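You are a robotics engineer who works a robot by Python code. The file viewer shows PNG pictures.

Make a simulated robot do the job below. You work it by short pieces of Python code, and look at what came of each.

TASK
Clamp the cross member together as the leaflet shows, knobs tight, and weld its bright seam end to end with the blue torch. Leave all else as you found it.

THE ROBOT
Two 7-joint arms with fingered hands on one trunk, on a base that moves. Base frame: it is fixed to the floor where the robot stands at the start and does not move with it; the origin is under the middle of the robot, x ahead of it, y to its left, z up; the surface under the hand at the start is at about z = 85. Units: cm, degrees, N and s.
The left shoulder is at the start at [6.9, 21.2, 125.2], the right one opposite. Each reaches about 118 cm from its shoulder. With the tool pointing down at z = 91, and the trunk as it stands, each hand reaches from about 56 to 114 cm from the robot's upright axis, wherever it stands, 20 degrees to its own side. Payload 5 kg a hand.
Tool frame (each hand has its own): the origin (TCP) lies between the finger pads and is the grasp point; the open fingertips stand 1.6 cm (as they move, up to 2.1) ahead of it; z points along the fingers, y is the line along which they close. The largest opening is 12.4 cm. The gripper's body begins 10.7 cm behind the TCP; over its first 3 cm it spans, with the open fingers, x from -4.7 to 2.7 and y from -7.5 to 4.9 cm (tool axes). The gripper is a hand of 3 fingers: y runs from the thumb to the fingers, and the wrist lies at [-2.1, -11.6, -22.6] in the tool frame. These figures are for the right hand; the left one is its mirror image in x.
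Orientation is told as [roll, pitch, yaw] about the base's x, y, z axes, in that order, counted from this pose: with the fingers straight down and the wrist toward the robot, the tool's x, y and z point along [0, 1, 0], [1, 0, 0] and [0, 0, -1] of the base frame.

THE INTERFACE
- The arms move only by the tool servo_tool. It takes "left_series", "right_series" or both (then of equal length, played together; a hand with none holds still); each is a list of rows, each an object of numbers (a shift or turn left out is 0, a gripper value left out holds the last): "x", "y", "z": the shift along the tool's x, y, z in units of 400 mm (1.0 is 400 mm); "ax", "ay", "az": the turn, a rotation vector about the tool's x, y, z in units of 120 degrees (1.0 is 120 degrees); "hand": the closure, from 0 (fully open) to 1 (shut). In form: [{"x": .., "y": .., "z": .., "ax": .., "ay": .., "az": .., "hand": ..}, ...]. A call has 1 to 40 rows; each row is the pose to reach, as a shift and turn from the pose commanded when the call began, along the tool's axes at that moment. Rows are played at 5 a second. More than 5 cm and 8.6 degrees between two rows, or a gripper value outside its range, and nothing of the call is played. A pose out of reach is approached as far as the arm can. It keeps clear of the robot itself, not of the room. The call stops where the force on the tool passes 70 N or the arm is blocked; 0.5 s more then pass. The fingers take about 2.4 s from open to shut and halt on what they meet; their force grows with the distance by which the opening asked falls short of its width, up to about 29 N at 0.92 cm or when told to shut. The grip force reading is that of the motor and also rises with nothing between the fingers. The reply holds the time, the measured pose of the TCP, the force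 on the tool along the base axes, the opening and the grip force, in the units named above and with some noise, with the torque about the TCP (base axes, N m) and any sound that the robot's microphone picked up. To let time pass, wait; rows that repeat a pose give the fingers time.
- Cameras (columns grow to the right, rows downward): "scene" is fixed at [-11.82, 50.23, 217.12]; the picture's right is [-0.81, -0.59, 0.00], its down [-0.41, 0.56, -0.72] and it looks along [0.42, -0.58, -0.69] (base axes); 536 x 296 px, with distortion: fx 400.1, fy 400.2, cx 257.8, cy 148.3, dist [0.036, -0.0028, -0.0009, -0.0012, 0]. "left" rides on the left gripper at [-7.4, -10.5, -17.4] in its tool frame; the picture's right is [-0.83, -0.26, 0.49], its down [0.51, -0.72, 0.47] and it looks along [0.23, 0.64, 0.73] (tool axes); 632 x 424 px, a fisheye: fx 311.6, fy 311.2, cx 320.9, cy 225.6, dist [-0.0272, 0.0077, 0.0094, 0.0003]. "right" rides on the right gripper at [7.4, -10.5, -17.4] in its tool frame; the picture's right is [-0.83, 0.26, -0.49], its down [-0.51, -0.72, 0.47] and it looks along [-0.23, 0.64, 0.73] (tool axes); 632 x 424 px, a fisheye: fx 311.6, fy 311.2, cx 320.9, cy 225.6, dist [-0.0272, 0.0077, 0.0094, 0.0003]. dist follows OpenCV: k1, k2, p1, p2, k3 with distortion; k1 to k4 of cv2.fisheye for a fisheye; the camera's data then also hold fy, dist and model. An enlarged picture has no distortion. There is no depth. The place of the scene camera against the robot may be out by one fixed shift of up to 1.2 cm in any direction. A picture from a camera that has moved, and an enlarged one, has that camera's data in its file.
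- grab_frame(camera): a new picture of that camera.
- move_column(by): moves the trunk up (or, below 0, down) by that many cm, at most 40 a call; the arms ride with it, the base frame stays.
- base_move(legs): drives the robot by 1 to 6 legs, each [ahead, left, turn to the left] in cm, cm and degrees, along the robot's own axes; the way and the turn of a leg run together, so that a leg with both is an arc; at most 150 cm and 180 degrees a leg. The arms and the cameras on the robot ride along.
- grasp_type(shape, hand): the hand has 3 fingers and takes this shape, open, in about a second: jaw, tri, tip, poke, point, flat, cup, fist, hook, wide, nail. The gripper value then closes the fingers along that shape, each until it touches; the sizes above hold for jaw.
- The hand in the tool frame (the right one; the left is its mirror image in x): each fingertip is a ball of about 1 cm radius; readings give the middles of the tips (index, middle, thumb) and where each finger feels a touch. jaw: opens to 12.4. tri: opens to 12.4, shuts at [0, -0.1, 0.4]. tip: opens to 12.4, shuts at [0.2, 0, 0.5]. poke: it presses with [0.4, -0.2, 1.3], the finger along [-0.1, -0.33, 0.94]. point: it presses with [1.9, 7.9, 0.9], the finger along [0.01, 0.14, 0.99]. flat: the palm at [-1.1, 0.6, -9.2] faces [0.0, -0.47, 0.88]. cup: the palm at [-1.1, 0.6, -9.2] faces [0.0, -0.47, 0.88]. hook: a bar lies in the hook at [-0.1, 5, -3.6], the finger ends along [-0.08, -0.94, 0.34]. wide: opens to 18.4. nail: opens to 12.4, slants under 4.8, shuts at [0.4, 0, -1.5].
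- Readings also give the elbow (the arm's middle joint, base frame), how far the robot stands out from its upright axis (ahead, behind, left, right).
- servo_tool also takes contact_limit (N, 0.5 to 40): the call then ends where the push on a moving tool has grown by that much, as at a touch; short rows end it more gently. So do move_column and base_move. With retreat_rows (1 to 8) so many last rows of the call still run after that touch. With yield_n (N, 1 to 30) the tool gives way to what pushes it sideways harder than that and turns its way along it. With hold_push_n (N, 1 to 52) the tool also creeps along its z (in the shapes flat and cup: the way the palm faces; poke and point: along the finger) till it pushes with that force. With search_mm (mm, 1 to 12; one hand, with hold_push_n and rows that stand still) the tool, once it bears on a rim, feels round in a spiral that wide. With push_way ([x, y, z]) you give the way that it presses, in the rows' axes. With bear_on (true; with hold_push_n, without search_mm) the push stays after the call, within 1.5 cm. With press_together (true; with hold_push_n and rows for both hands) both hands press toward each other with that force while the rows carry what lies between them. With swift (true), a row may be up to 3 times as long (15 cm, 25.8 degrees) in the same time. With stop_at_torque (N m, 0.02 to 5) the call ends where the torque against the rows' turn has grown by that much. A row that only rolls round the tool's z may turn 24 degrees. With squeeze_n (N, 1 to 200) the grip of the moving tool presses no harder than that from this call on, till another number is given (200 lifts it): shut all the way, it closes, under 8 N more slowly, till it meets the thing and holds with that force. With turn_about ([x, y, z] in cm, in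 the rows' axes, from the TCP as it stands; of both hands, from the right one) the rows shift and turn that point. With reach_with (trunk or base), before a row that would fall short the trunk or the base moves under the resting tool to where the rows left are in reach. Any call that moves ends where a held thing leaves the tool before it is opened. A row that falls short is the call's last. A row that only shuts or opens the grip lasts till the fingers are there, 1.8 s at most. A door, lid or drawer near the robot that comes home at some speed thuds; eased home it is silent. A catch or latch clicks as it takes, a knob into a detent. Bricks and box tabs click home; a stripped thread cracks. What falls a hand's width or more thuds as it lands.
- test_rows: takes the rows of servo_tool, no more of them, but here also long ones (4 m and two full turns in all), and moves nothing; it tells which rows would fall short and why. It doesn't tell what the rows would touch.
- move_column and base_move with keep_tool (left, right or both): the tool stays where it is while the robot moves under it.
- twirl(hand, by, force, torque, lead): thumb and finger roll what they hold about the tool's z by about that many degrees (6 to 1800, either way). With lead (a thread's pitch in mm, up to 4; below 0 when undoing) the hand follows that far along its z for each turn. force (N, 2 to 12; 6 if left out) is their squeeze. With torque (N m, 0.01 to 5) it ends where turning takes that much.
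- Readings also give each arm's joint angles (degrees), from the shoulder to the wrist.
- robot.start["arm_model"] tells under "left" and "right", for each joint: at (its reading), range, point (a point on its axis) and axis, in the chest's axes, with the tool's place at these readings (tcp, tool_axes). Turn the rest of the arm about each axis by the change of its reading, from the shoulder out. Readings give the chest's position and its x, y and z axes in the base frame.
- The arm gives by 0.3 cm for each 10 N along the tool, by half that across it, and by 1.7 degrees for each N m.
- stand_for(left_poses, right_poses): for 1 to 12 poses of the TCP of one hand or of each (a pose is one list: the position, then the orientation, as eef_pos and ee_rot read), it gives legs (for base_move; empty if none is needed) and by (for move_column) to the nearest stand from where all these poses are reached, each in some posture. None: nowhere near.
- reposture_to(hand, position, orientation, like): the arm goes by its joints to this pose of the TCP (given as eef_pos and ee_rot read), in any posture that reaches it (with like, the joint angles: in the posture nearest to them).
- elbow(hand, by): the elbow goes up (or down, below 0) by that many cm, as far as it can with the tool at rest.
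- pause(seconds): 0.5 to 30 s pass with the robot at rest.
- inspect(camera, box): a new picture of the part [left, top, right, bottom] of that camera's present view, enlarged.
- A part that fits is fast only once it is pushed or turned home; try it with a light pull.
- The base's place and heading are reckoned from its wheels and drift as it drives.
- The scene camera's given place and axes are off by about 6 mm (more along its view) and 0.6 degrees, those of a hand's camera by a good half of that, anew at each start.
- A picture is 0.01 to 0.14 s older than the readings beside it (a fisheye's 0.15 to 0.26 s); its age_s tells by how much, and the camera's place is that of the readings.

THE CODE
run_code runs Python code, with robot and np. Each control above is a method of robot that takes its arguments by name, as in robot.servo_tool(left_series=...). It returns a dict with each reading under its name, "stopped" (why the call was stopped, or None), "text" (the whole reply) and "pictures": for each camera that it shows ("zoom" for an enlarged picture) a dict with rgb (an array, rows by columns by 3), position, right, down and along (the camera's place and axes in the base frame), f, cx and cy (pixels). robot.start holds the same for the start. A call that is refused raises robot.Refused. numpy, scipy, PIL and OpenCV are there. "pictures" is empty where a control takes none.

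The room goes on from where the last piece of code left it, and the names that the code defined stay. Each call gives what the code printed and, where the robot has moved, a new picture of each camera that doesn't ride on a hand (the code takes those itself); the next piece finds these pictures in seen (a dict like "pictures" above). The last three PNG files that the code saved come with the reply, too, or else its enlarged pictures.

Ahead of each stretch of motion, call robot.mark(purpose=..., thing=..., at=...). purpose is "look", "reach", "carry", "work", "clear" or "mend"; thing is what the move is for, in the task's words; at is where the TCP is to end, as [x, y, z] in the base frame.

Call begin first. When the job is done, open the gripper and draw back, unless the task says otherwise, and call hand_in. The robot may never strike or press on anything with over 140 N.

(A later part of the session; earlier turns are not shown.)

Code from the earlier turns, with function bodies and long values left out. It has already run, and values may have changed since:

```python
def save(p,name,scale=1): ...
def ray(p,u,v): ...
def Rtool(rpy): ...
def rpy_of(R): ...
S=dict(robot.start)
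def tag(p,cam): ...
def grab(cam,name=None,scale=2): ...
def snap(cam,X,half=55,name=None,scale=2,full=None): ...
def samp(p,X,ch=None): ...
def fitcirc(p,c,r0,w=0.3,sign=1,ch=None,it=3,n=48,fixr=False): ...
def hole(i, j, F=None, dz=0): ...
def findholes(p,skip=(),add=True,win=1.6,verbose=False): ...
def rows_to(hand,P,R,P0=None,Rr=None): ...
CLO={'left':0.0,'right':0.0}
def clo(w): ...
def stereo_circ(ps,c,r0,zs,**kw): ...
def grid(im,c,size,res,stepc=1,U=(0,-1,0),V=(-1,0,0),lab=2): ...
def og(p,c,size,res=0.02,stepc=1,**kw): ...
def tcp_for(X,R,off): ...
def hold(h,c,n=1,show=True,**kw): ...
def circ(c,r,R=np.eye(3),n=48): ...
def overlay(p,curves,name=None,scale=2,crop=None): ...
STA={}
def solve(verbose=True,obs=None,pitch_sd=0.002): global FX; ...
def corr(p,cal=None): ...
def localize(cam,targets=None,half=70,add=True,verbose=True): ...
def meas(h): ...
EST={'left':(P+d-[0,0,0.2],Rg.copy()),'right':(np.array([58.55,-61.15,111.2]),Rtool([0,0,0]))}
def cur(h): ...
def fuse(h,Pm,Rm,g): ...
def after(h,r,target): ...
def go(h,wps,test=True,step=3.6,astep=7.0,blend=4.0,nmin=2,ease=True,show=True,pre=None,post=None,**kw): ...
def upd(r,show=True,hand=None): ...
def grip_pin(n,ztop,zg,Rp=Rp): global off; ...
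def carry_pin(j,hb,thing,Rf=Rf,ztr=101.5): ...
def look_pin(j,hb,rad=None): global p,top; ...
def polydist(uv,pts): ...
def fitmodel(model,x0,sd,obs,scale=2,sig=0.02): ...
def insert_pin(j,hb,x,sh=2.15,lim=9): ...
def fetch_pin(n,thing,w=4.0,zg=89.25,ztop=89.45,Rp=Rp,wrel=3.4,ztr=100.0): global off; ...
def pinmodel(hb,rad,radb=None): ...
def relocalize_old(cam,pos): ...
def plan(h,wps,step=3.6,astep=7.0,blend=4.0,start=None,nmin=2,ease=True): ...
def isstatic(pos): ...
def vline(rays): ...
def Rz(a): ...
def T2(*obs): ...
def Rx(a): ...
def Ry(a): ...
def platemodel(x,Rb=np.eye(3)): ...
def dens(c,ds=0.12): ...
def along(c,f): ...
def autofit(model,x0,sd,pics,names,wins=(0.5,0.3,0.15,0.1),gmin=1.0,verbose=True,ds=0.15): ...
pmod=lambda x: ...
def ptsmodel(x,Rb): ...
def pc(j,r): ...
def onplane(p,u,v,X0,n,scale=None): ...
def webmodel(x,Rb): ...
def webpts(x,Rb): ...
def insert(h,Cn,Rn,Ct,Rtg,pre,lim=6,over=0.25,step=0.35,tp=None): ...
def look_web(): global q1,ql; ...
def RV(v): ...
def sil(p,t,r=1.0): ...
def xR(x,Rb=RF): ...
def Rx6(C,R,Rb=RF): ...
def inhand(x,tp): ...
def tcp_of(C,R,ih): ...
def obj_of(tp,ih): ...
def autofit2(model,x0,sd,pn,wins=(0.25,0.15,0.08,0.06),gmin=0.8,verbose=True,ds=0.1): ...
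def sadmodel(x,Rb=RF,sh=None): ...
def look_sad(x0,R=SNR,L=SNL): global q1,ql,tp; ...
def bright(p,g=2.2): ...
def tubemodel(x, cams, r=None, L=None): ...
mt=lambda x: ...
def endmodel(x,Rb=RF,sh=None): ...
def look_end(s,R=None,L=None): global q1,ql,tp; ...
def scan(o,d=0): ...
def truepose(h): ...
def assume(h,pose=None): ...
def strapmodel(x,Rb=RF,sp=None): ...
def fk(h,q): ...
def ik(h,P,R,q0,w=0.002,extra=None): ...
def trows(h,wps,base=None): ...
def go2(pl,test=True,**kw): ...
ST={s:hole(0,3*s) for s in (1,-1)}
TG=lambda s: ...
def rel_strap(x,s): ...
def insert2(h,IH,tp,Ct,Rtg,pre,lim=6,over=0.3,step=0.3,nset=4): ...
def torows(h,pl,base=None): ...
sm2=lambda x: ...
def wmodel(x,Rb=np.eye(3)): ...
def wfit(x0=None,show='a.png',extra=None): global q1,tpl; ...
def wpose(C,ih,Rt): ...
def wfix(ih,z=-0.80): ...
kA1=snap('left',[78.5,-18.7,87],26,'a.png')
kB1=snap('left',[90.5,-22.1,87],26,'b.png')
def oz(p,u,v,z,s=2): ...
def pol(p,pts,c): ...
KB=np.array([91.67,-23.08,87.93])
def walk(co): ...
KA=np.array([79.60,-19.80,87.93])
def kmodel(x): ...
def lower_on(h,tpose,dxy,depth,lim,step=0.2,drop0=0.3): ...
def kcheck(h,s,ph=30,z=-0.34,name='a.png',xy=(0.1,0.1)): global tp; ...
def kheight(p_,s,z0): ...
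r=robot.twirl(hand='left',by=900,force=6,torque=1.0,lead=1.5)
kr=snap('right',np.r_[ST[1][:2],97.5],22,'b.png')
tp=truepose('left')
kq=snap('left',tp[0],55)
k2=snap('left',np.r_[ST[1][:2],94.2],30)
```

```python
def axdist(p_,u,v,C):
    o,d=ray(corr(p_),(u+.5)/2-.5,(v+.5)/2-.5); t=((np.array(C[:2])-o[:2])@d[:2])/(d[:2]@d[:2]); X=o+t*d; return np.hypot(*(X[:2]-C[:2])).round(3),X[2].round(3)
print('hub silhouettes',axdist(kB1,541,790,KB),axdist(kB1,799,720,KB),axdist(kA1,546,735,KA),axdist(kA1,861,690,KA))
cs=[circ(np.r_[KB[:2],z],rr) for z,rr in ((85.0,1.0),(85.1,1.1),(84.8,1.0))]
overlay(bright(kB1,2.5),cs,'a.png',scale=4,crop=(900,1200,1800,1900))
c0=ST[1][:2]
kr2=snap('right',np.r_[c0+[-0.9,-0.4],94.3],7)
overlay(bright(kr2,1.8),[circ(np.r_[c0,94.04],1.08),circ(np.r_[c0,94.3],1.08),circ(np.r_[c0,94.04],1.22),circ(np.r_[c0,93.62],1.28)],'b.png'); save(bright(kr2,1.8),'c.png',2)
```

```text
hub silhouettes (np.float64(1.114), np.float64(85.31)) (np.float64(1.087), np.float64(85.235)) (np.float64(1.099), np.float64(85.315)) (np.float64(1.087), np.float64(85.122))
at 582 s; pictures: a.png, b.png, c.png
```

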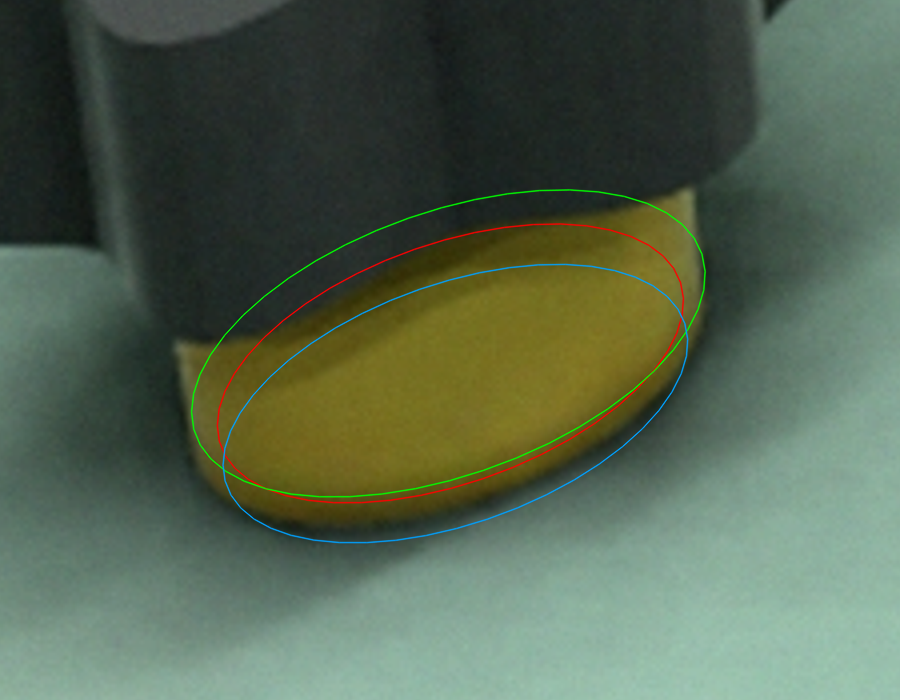

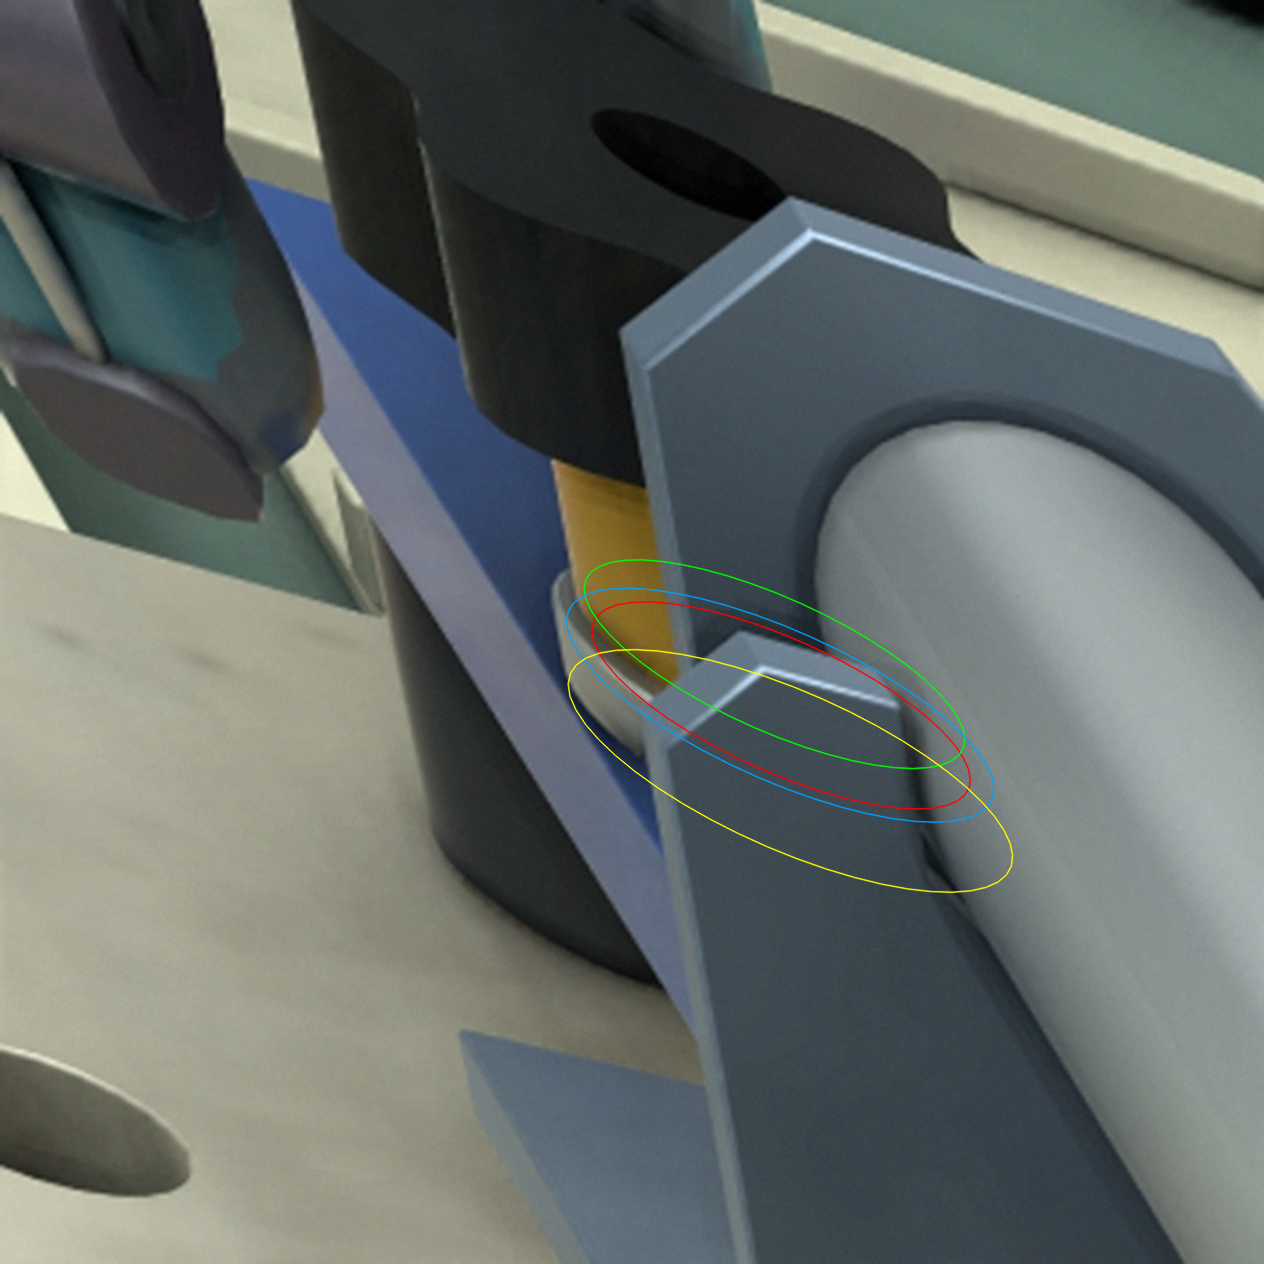

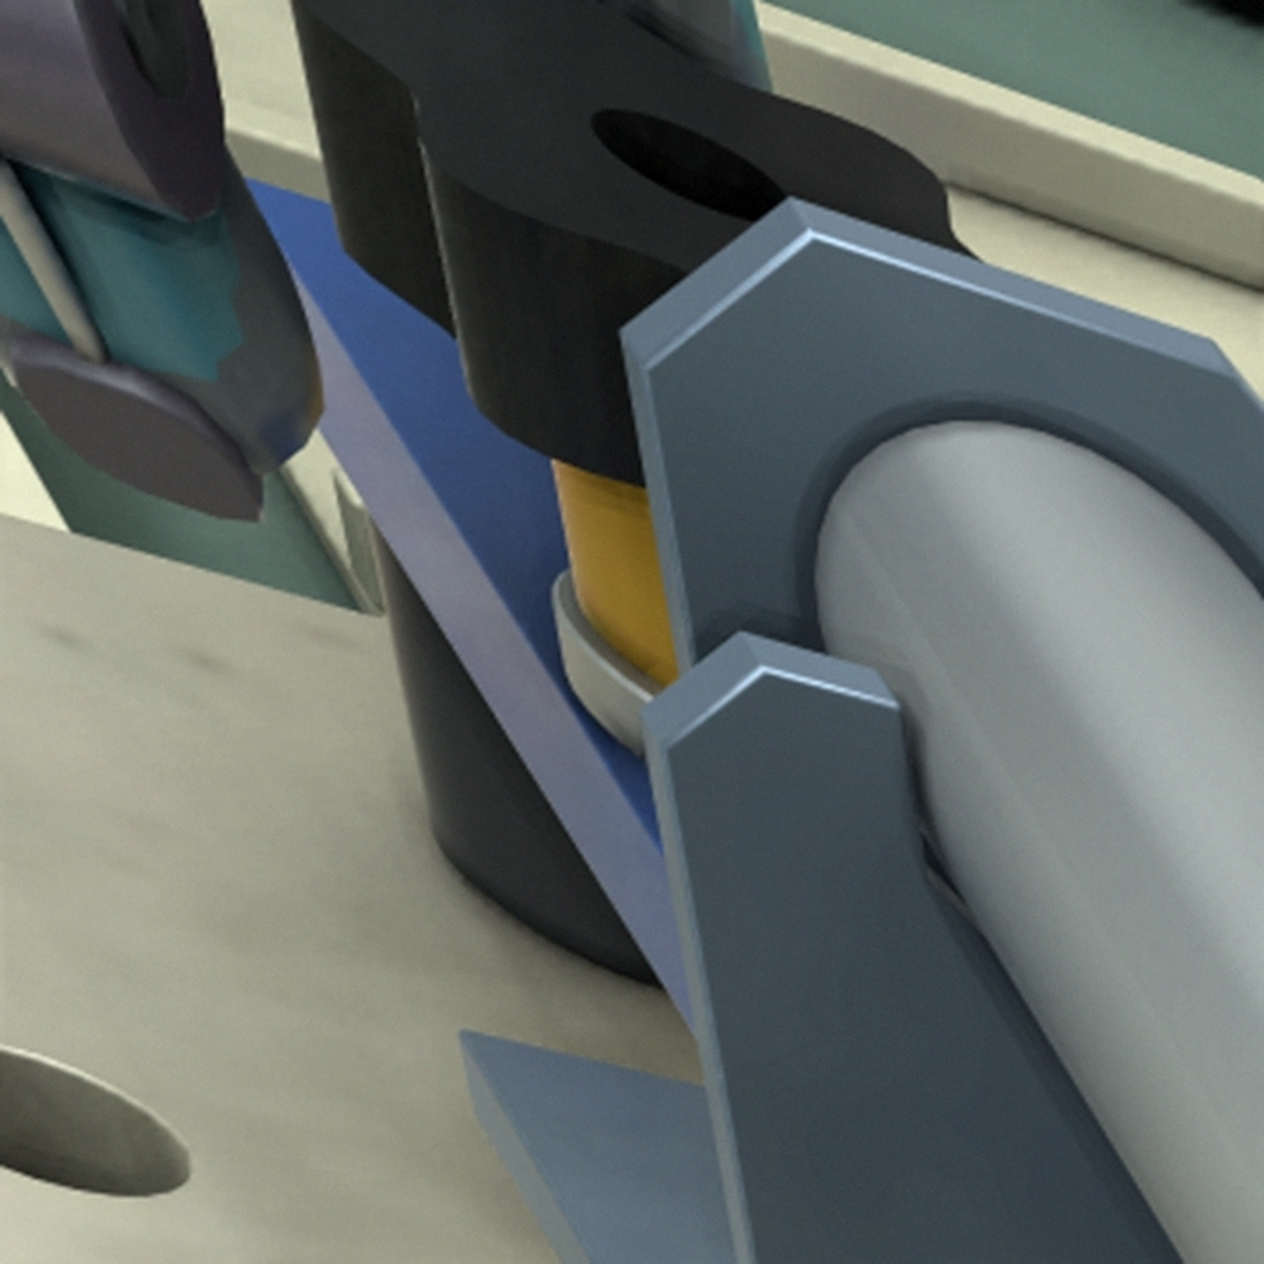

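```python
EST['left']=tp; CLO['left']=clo(4.92); P,R=cur('left')
robot.mark(purpose='mend',thing='left knob',at=[60.5,-2.9,96.9])
r=go('left',[(P+[0,0,3.0],None,clo(5.4)),((60.3,-1.5,103),(0,0,-95)),((60.5,-2.6,103),(0,0,15))],step=1.6,astep=8.3,blend=1.5,ease=1); print(r['stopped'])
upd(robot.grasp_type(shape='tri',hand='left'),hand='left'); CLO['left']=0.0; print(S['left_fingertips'])
localize('left',targets=TG(1),half=55,add=False); tp=truepose('left'); EST['left']=tp
kq=snap('left',np.r_[c0,96],35); save(bright(kq,1.8),'a.png',2); print(tp[0],kheight(kq,1,97.2))
overlay(bright(kq,1.8),[circ(np.r_[c0,94.04],1.05),circ(np.r_[c0,94.04],1.22),circ(np.r_[c0,93.62],1.28),kmodel(np.r_[c0,97.2,0,0,45])['top']],'b.png')
```

```text
left pos [60.27, -2.82, 103.08] rot [-0.1, -0.1, 14.7] F [-0.9, -0.5, 0.4] T [0.0, -0.04, -0.03] w 5.37 gf 0.1 elb [38.9, 37.2, 110.41] | t 586.7
None
left pos [60.26, -2.8, 103.08] rot [0.1, -0.1, 14.4] F [-0.6, -0.4, 0.4] T [0.01, 0.02, 0.0] w 11.67 gf 0.0 elb [38.81, 36.96, 110.54] | t 587.6
[[-1.14, 7.06, 0.43], [1.25, 6.55, 0.59], [-0.03, -7.23, 0.23]]
localized left 24 holes; dev [ 0.    0.08 -0.03 -0.13  0.08  0.  ] err 0.004
[ 60.17  -2.67 102.97] (array([60.5 , -2.65, 96.88]), np.float64(0.5343949519941757), np.float64(0.001855781054953598))
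at 589 s; pictures: scene, a.png, b.png
```

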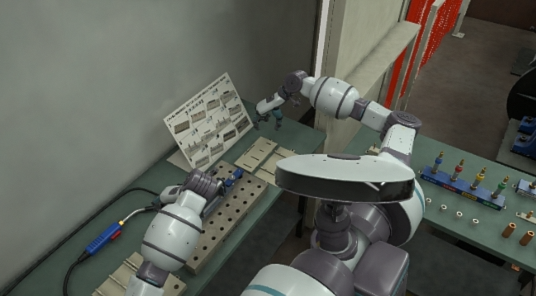

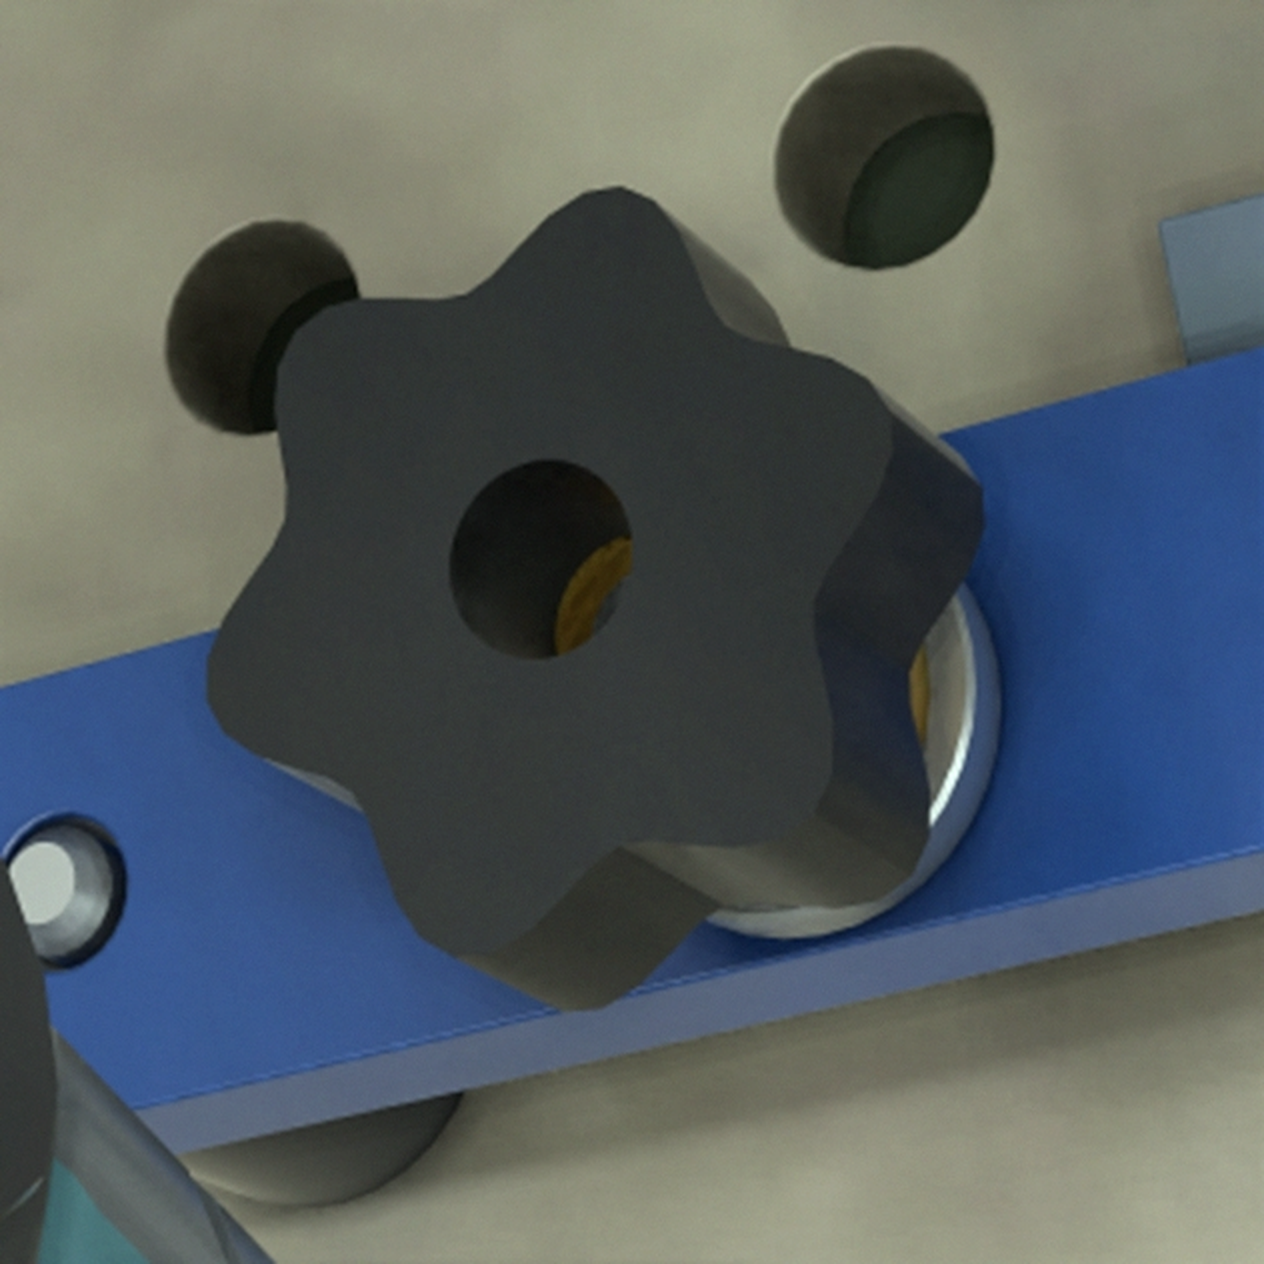

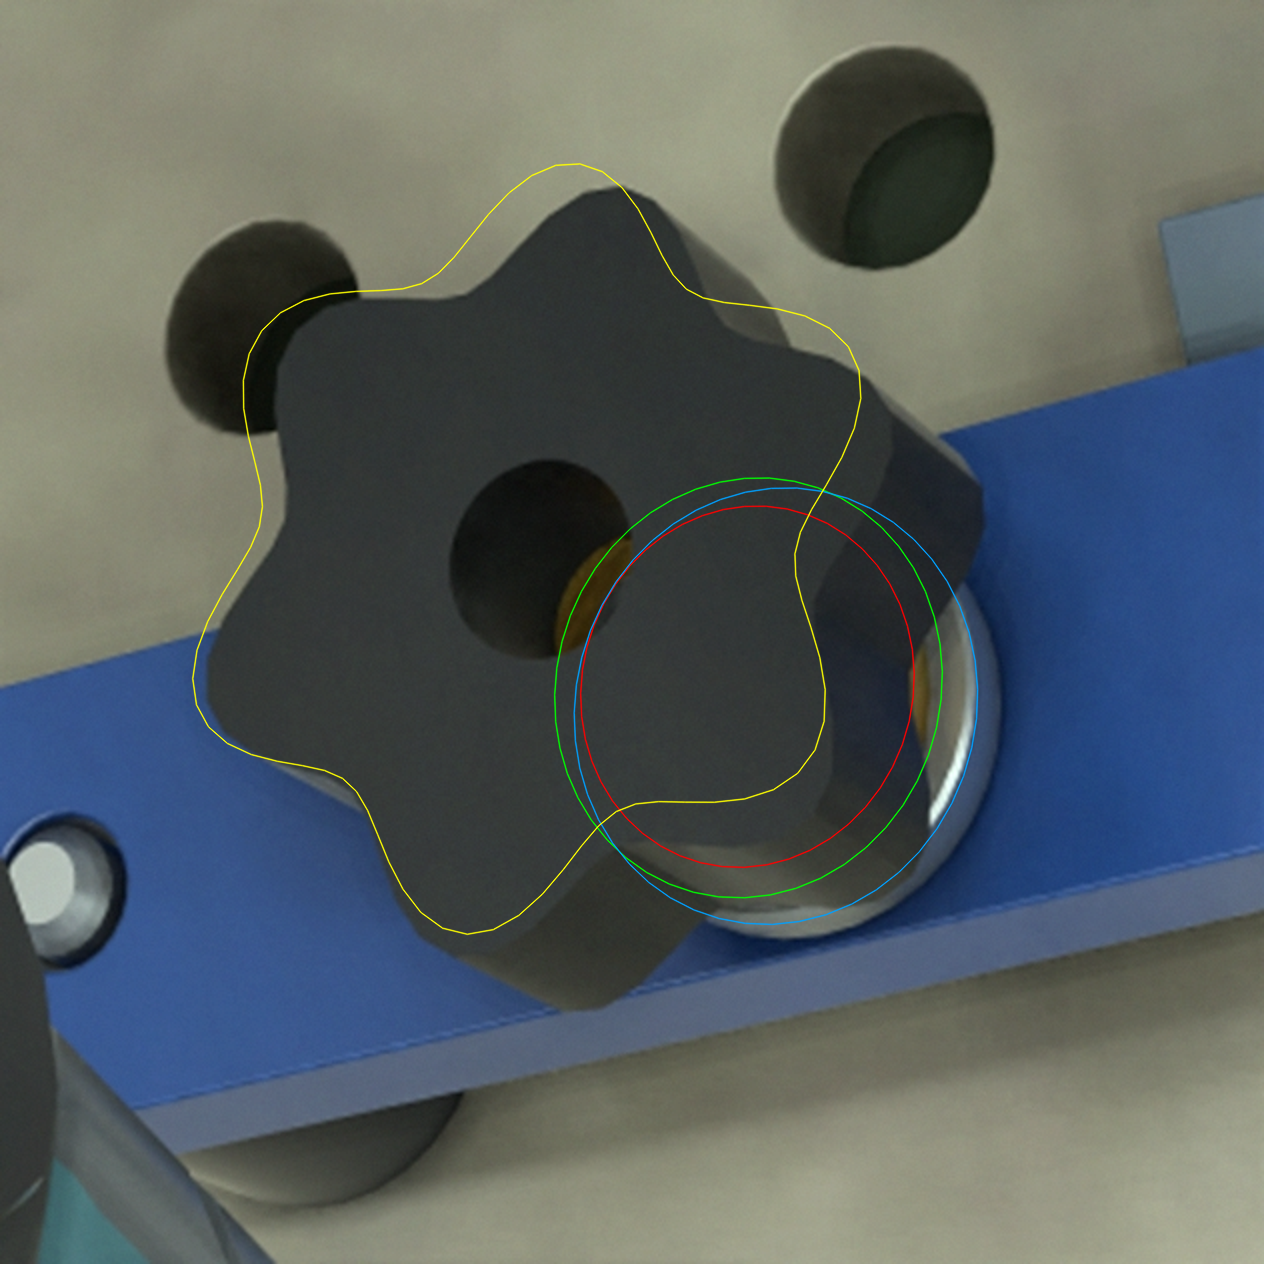

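```python
localize('left',targets=TG(1),half=55,add=False); tp=truepose('left'); EST['left']=tp
kq=snap('left',np.r_[c0,96],35); print(tp[0],rpy_of(tp[1]),kheight(kq,1,97.2), ('left',tuple(kq['raw'][0])) in STA)
localize('right',add=False); kr=snap('right',np.r_[c0,97.5],22,'b.png'); print(kheight(kr,1,97.2))
def kfit(p_,x0,arcs=((0,360),),name=None,extra=()):
    def md(x):
        m=kmodel(x); d={'bore':m['bore']}
        for i,(a,b) in enumerate(arcs): d['a%d'%i]=m['out'](a,b)
        return d
    ns=['bore']+['a%d'%i for i in range(len(arcs))]
    x=autofit2(md,x0,[.3,.3,.3,1,1,15],[(bright(p_,2),ns)]+list(extra),wins=(0.25,0.15,0.08,0.05),ds=0.08)
    if name: m=kmodel(x); overlay(bright(p_,1.8),[m['top'],m['bore'],circ(np.r_[x[:2],94.04],1.05),circ(np.r_[x[:2],94.04],1.22)],name)
    return x
xk=kfit(kq,np.r_[c0+[-0.1,-0.05],97.2,0,0,41],name='a.png',extra=[(bright(kr,2),['bore'])])
```

```text
localized left 24 holes; dev [ 0.    0.08 -0.04 -0.14  0.07  0.01] err 0.004
[ 60.29  -2.62 103.04] [ 0.17 -0.24 14.39] (array([60.54, -2.69, 97.19]), np.float64(0.5353275596486948), np.float64(0.005010560290851451)) True
localized right 33 holes; dev [-0.13 -0.03  0.07 -0.07  0.02 -0.05] err 0.003
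(array([60.54, -2.68, 97.2 ]), np.float64(0.5300282737327526), np.float64(0.007735032903159356))
autofit [60.54 -2.7  97.2   0.36 -0.2  40.36] inliers 239/246 sd [0.01 0.01 0.01 0.38 0.43 0.3 ]
at 595 s; pictures: b.png, a.png
```

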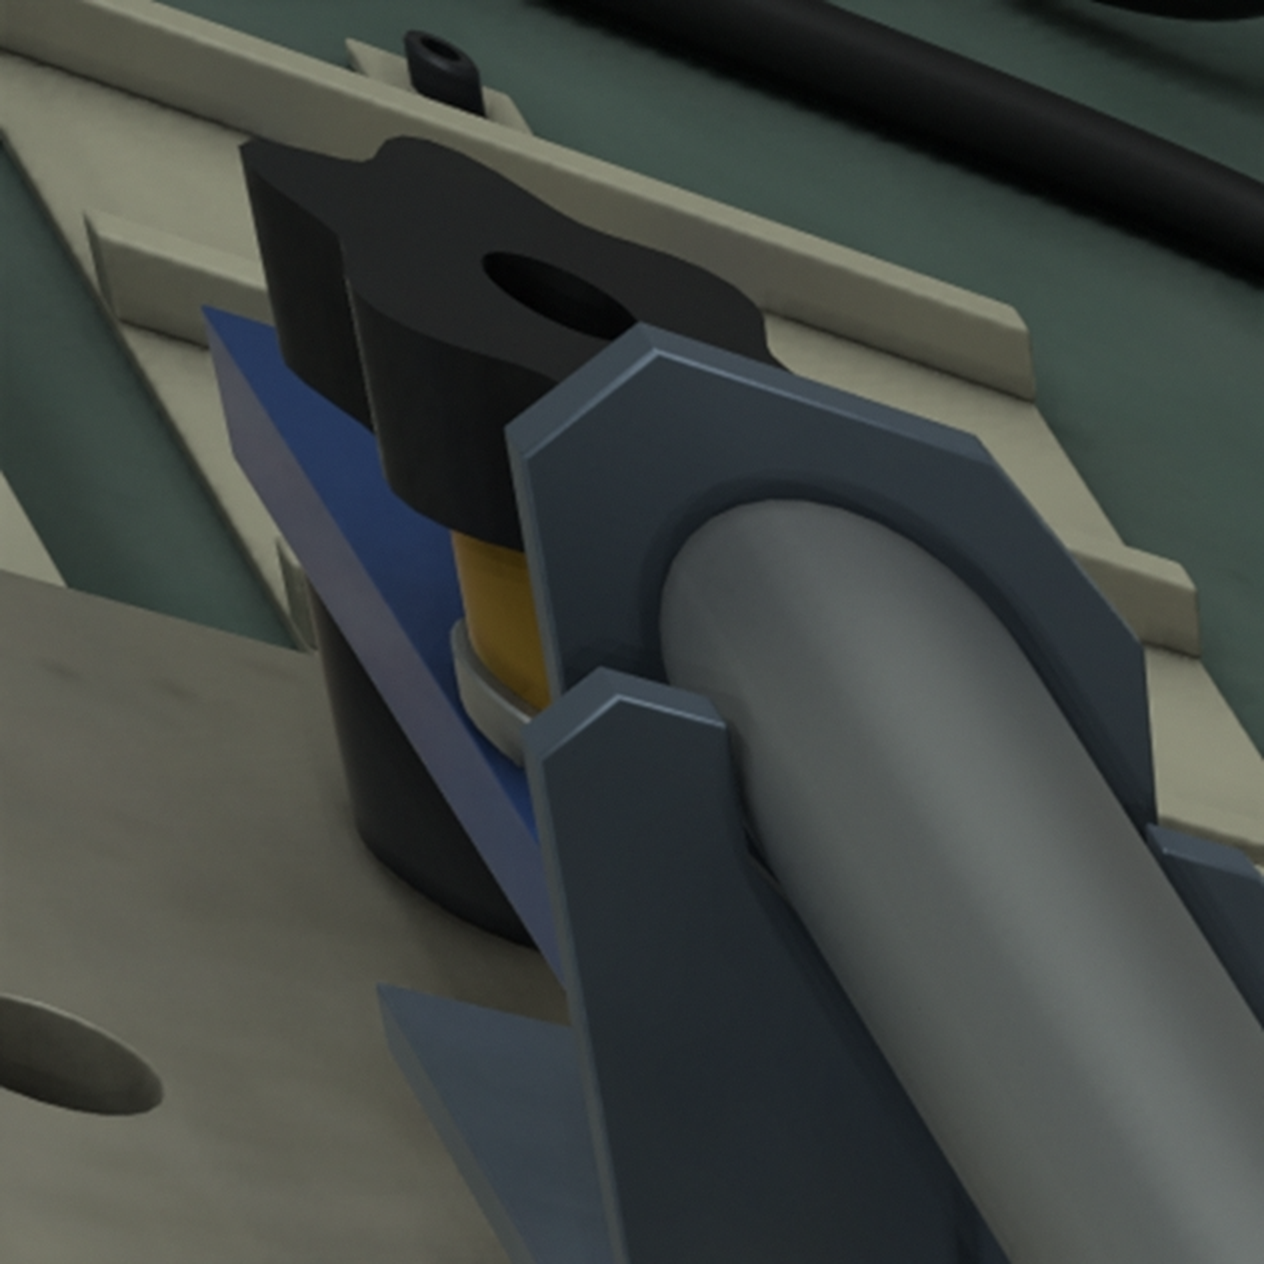

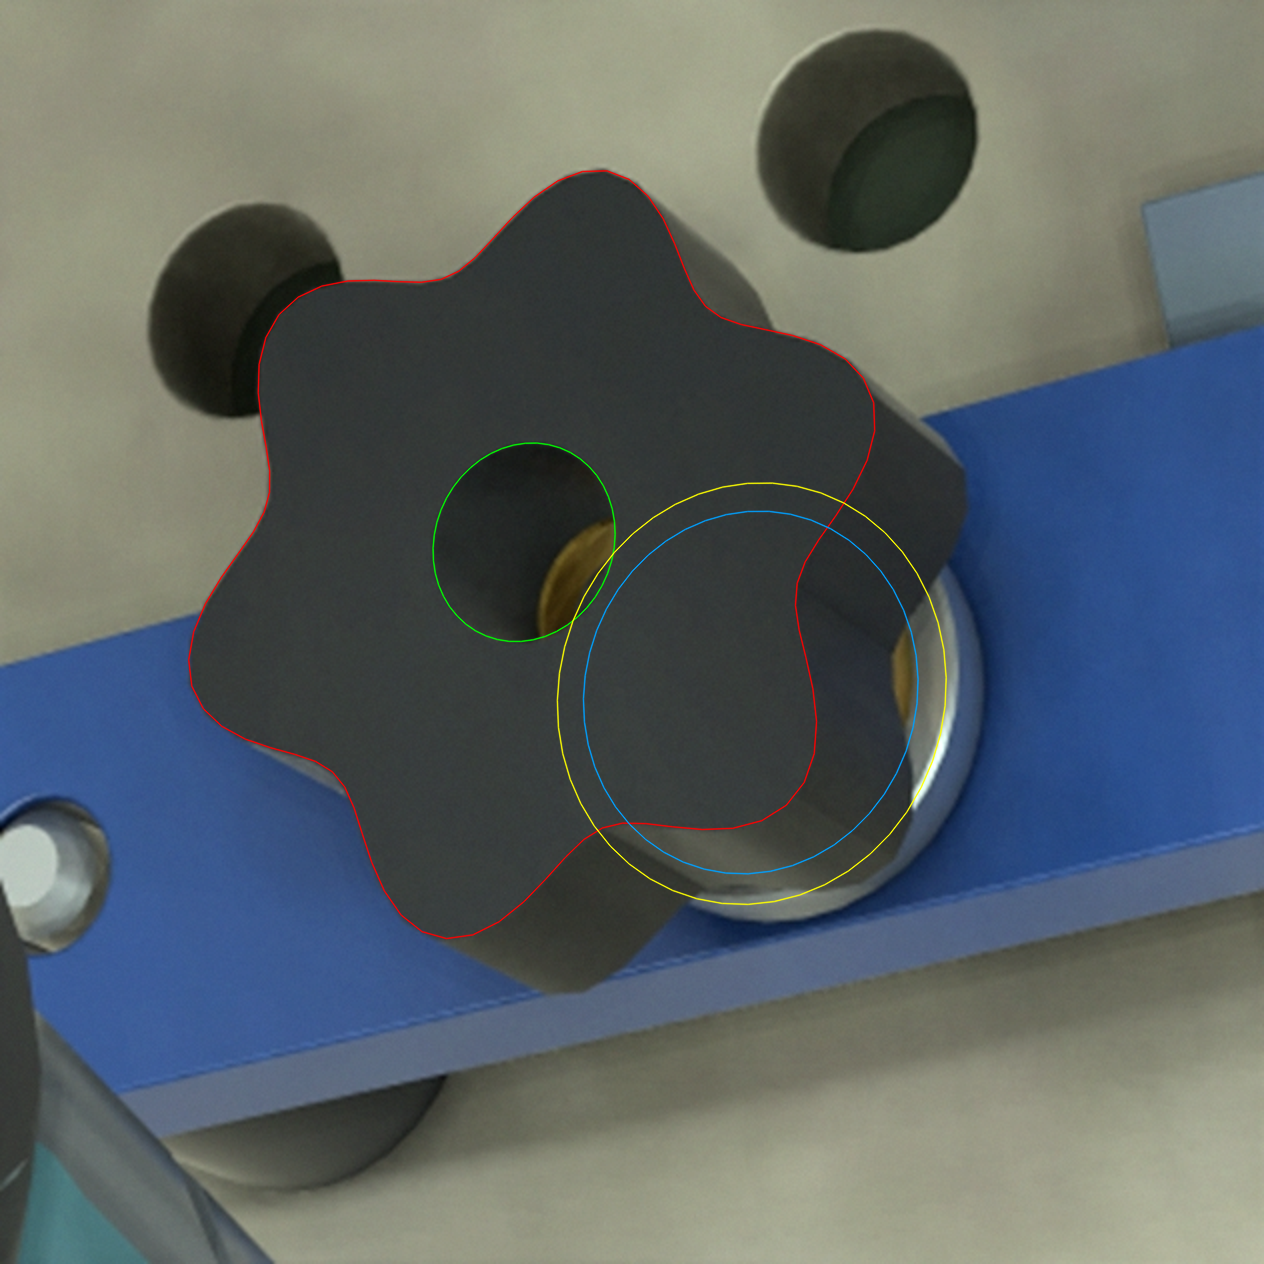

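```python
Rg=Rtool([0,0,11]); Pg=np.r_[c0,96.92]-Rg@[0.03,0.08,0]
robot.mark(purpose='reach',thing='left knob',at=[float(v) for v in Pg])
r=go('left',[(Pg+[0,0,3.2],Rg,clo(5.8)),(Pg,Rg)],step=1.2,blend=1); print(r['stopped'],S['left_fingertips'])
r=hold('left',1.0,3,squeeze_n=200); print(S['left_fingertips'])
localize('left',targets=TG(1),half=55,add=False); tp=truepose('left'); print('knob in hand',tp[1].T@(np.r_[c0,97.2]-tp[0]))
kq=snap('left',tp[0],55); save(bright(kq,1.8),'a.png',2)
```

```text
left pos [60.58, -2.78, 96.79] rot [-0.2, -0.2, 11.5] F [0.0, -0.4, 0.0] T [0.03, -0.03, -0.02] w 5.81 gf 0.0 elb [36.93, 38.58, 108.52] | t 598.0
None [[-1.15, 3.81, 0.46], [1.17, 3.87, 0.5], [0.06, -3.98, 0.47]]
left pos [60.55, -2.8, 96.76] rot [-0.2, -0.3, 11.5] F [-0.11, 0.02, 0.14] T [0.02, -0.03, 0.01] w 3.09 gf 20.9 elb [36.93, 38.58, 108.52] | t 599.8
   > left_touch: [[-1.01, 1.64, 0.57], [1.13, 1.72, 0.43], [0.14, -1.97, 0.29]]
[[-1.26, 2.32, 0.56], [1.32, 2.5, 0.47], [0.05, -2.74, 0.22]]
localized left 15 holes; dev [-0.08 -0.01 -0.04 -0.1  -0.05 -0.11] err 0.003
knob in hand [ 0.06  0.03 -0.31]
at 600 s; pictures: scene, a.png
```

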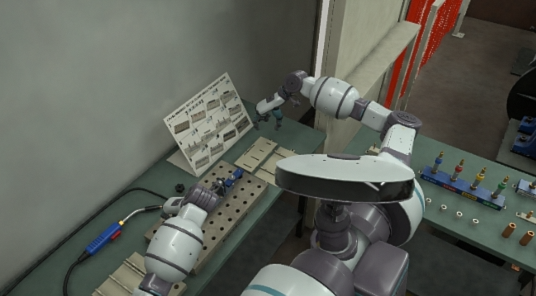

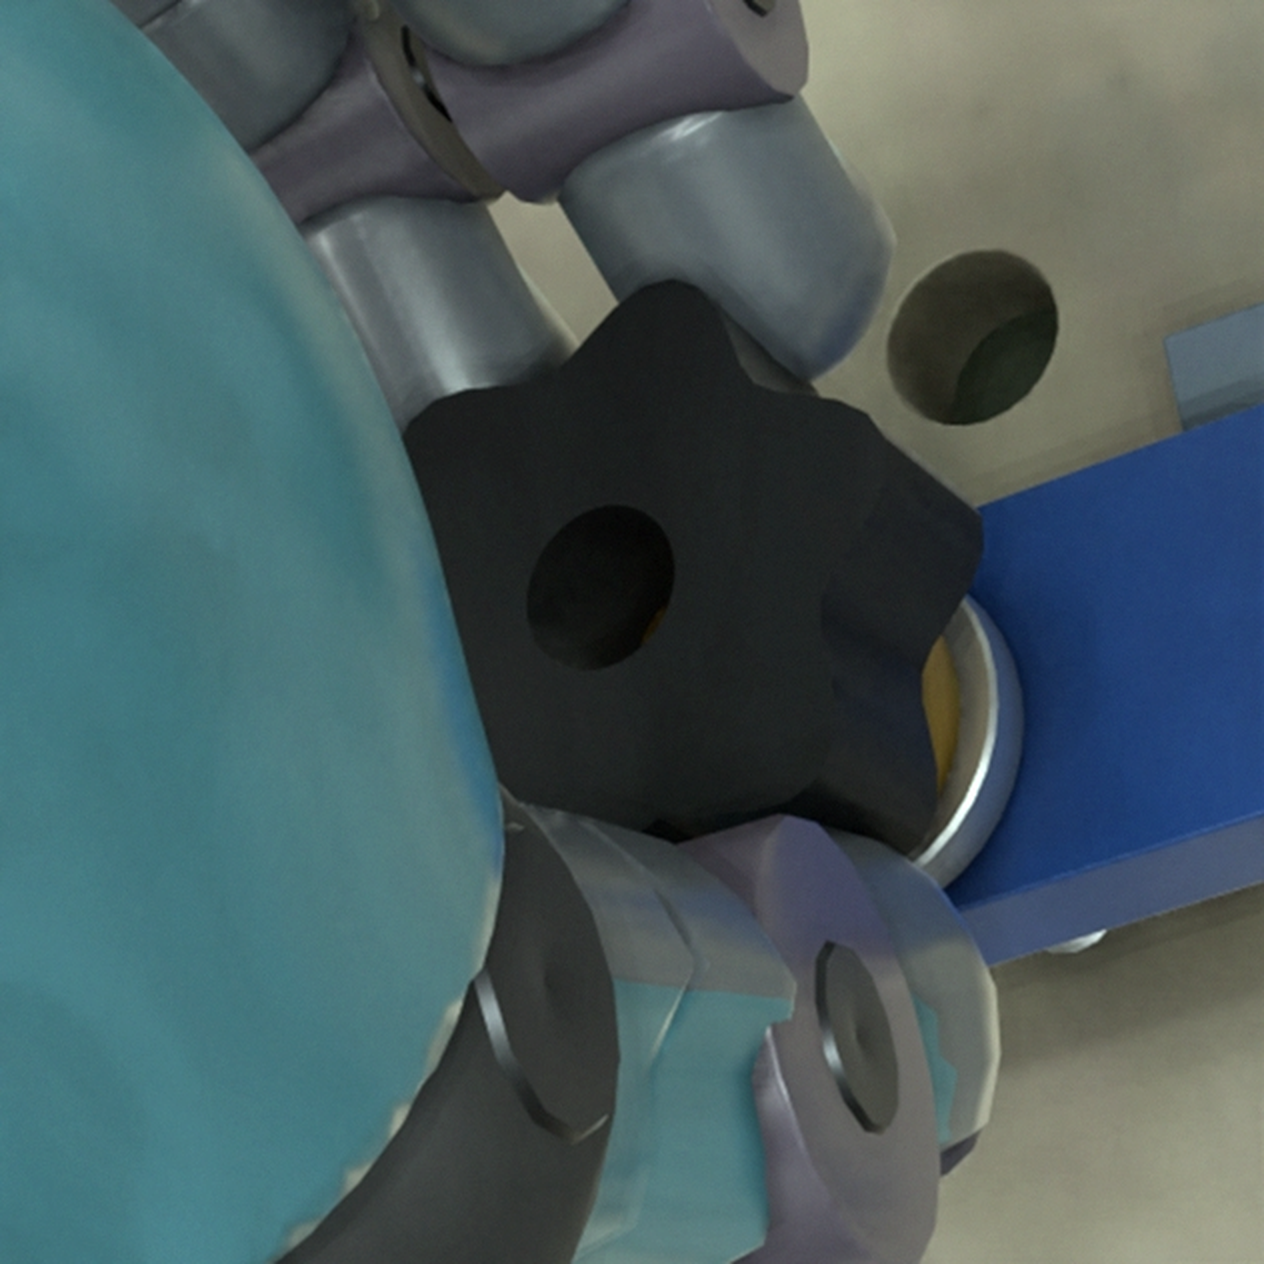

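```python
robot.mark(purpose='work',thing='left knob',at=[float(v) for v in Pg])
def wturn(h,deg,tq,stepd=3):
    n=int(round(abs(deg)/stepd)); rows=[{'az':float(deg*(k+1)/n/120)} for k in range(n)]
    r=upd(robot.servo_tool(**{h+'_series':rows},stop_at_torque=tq),hand=h); after(h,r,None); print(r['stopped'],S[h+'_fingertips']); return r
def kphase(h,s,ph0,z=97.2,arcs=None,name='a.png'):
    global tp
    localize(h,targets=TG(s),half=55,add=False,verbose=False); tp=truepose(h); kq=snap(h,tp[0],55); yaw=rpy_of(tp[1])[2]
    arcs=arcs or ([(yaw-75,yaw+35)] if h=='left' else [(yaw-35,yaw+75)])
    x=kfit(kq,np.r_[ST[s][:2],z,0,0,ph0],arcs,name); print('yaw',yaw,'knob in hand',tp[1].T@(x[:3]-tp[0])); return x
r=wturn('left',24,0.8)
xk=kphase('left',1,36)
```

```text
left pos [60.53, -2.74, 96.79] rot [0.0, 0.1, -12.0] F [-1.0, 0.0, -0.7] T [-0.03, -0.01, 0.39] w 2.81 gf 28.6 elb [36.15, 43.06, 111.02] | t 602.4
   > left_touch: [[-0.98, 1.77, 0.48], [1.09, 1.73, 0.38], [-0.06, -2.01, 0.44]]
None [[-1.26, 2.32, 0.56], [1.33, 2.34, 0.38], [-0.34, -2.74, 0.42]]
autofit [60.48 -2.71 97.26 -0.07  0.11 24.16] inliers 88/90 sd [0.09 0.03 0.13 0.88 0.68 0.68]
yaw -12.05300892667969 knob in hand [-0.05  0.02 -0.38]
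at 602 s; pictures: scene, a.png
```

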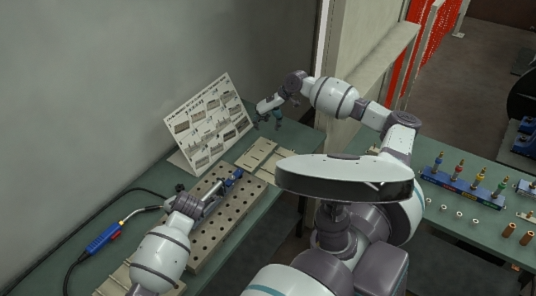

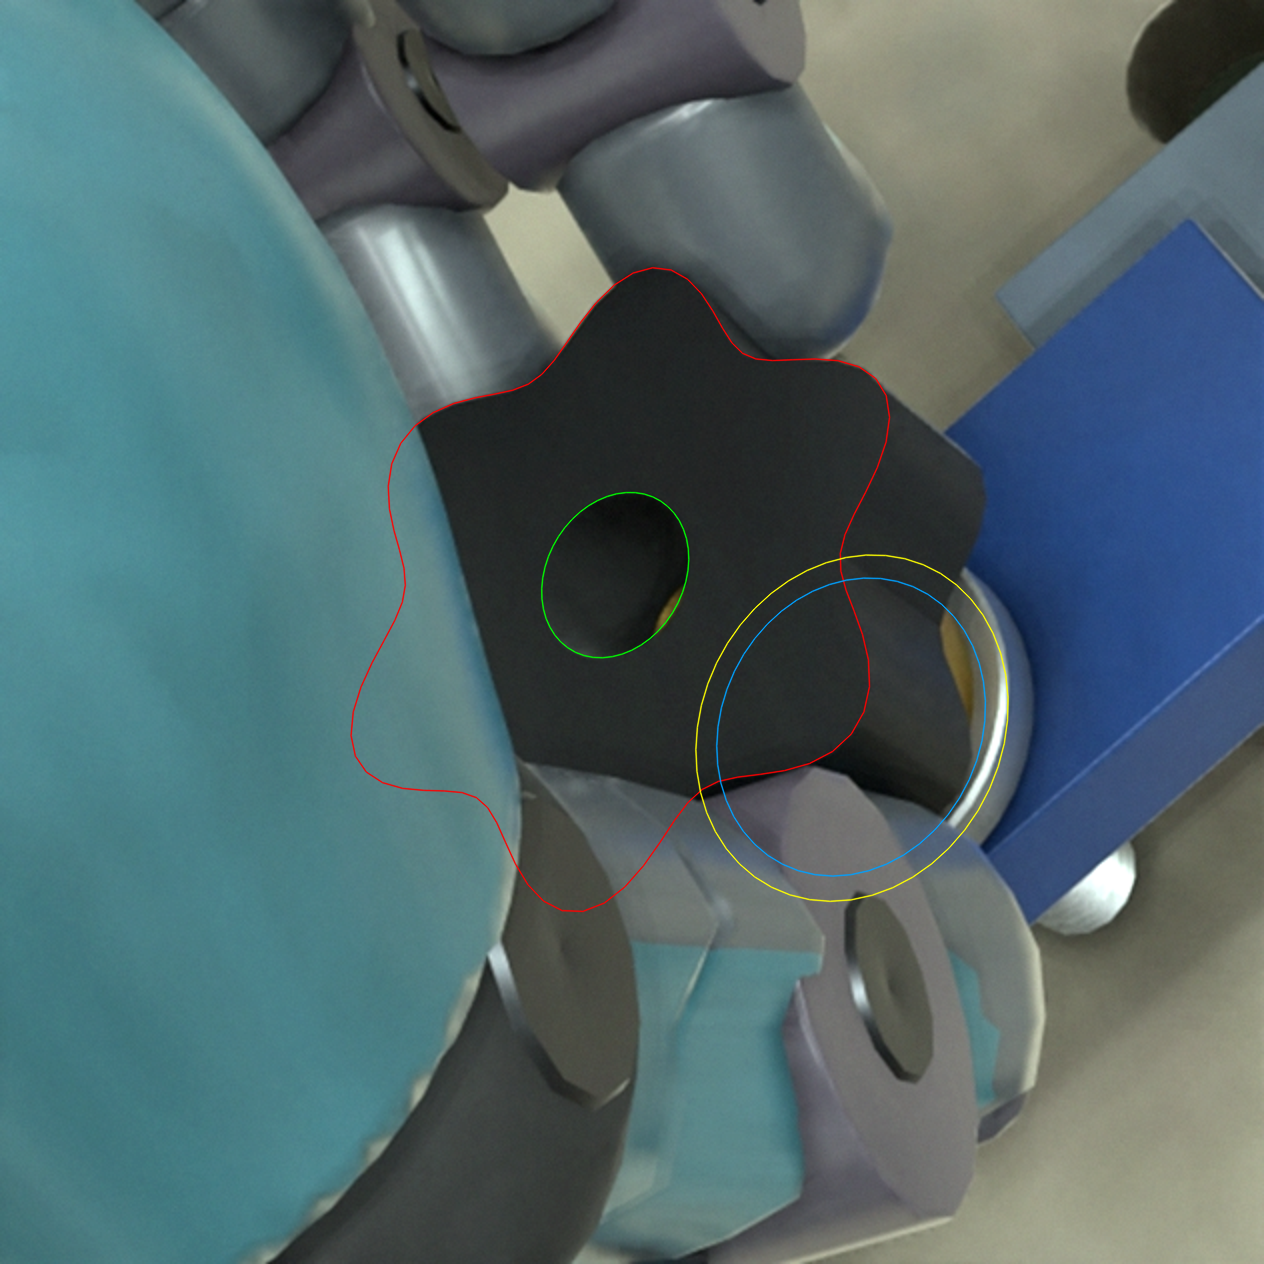

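```python
r=wturn('left',27,0.5)
xk=kphase('left',1,xk[5]-(-12-S['left_ee_rot'][2])*0.6)
```

```text
left pos [60.44, -2.79, 96.86] rot [0.1, -0.1, -38.7] F [-4.4, -0.9, -0.3] T [0.0, 0.04, 0.58] w 2.79 gf 29.0 elb [35.57, 46.66, 114.07] | t 604.6
   > left_touch: [[-1.03, 1.64, 0.5], [0.99, 1.77, 0.45], [-0.04, -1.97, 0.44]]
None [[-1.26, 2.32, 0.56], [1.18, 2.46, 0.48], [-0.27, -2.64, 0.33]]
autofit [60.49 -2.7  97.24  0.01  0.27 -1.21] inliers 87/91 sd [0.1  0.01 0.13 0.86 0.72 0.68]
yaw -38.324151288141 knob in hand [ 0.04  0.04 -0.39]
at 605 s; pictures: scene, a.png
```

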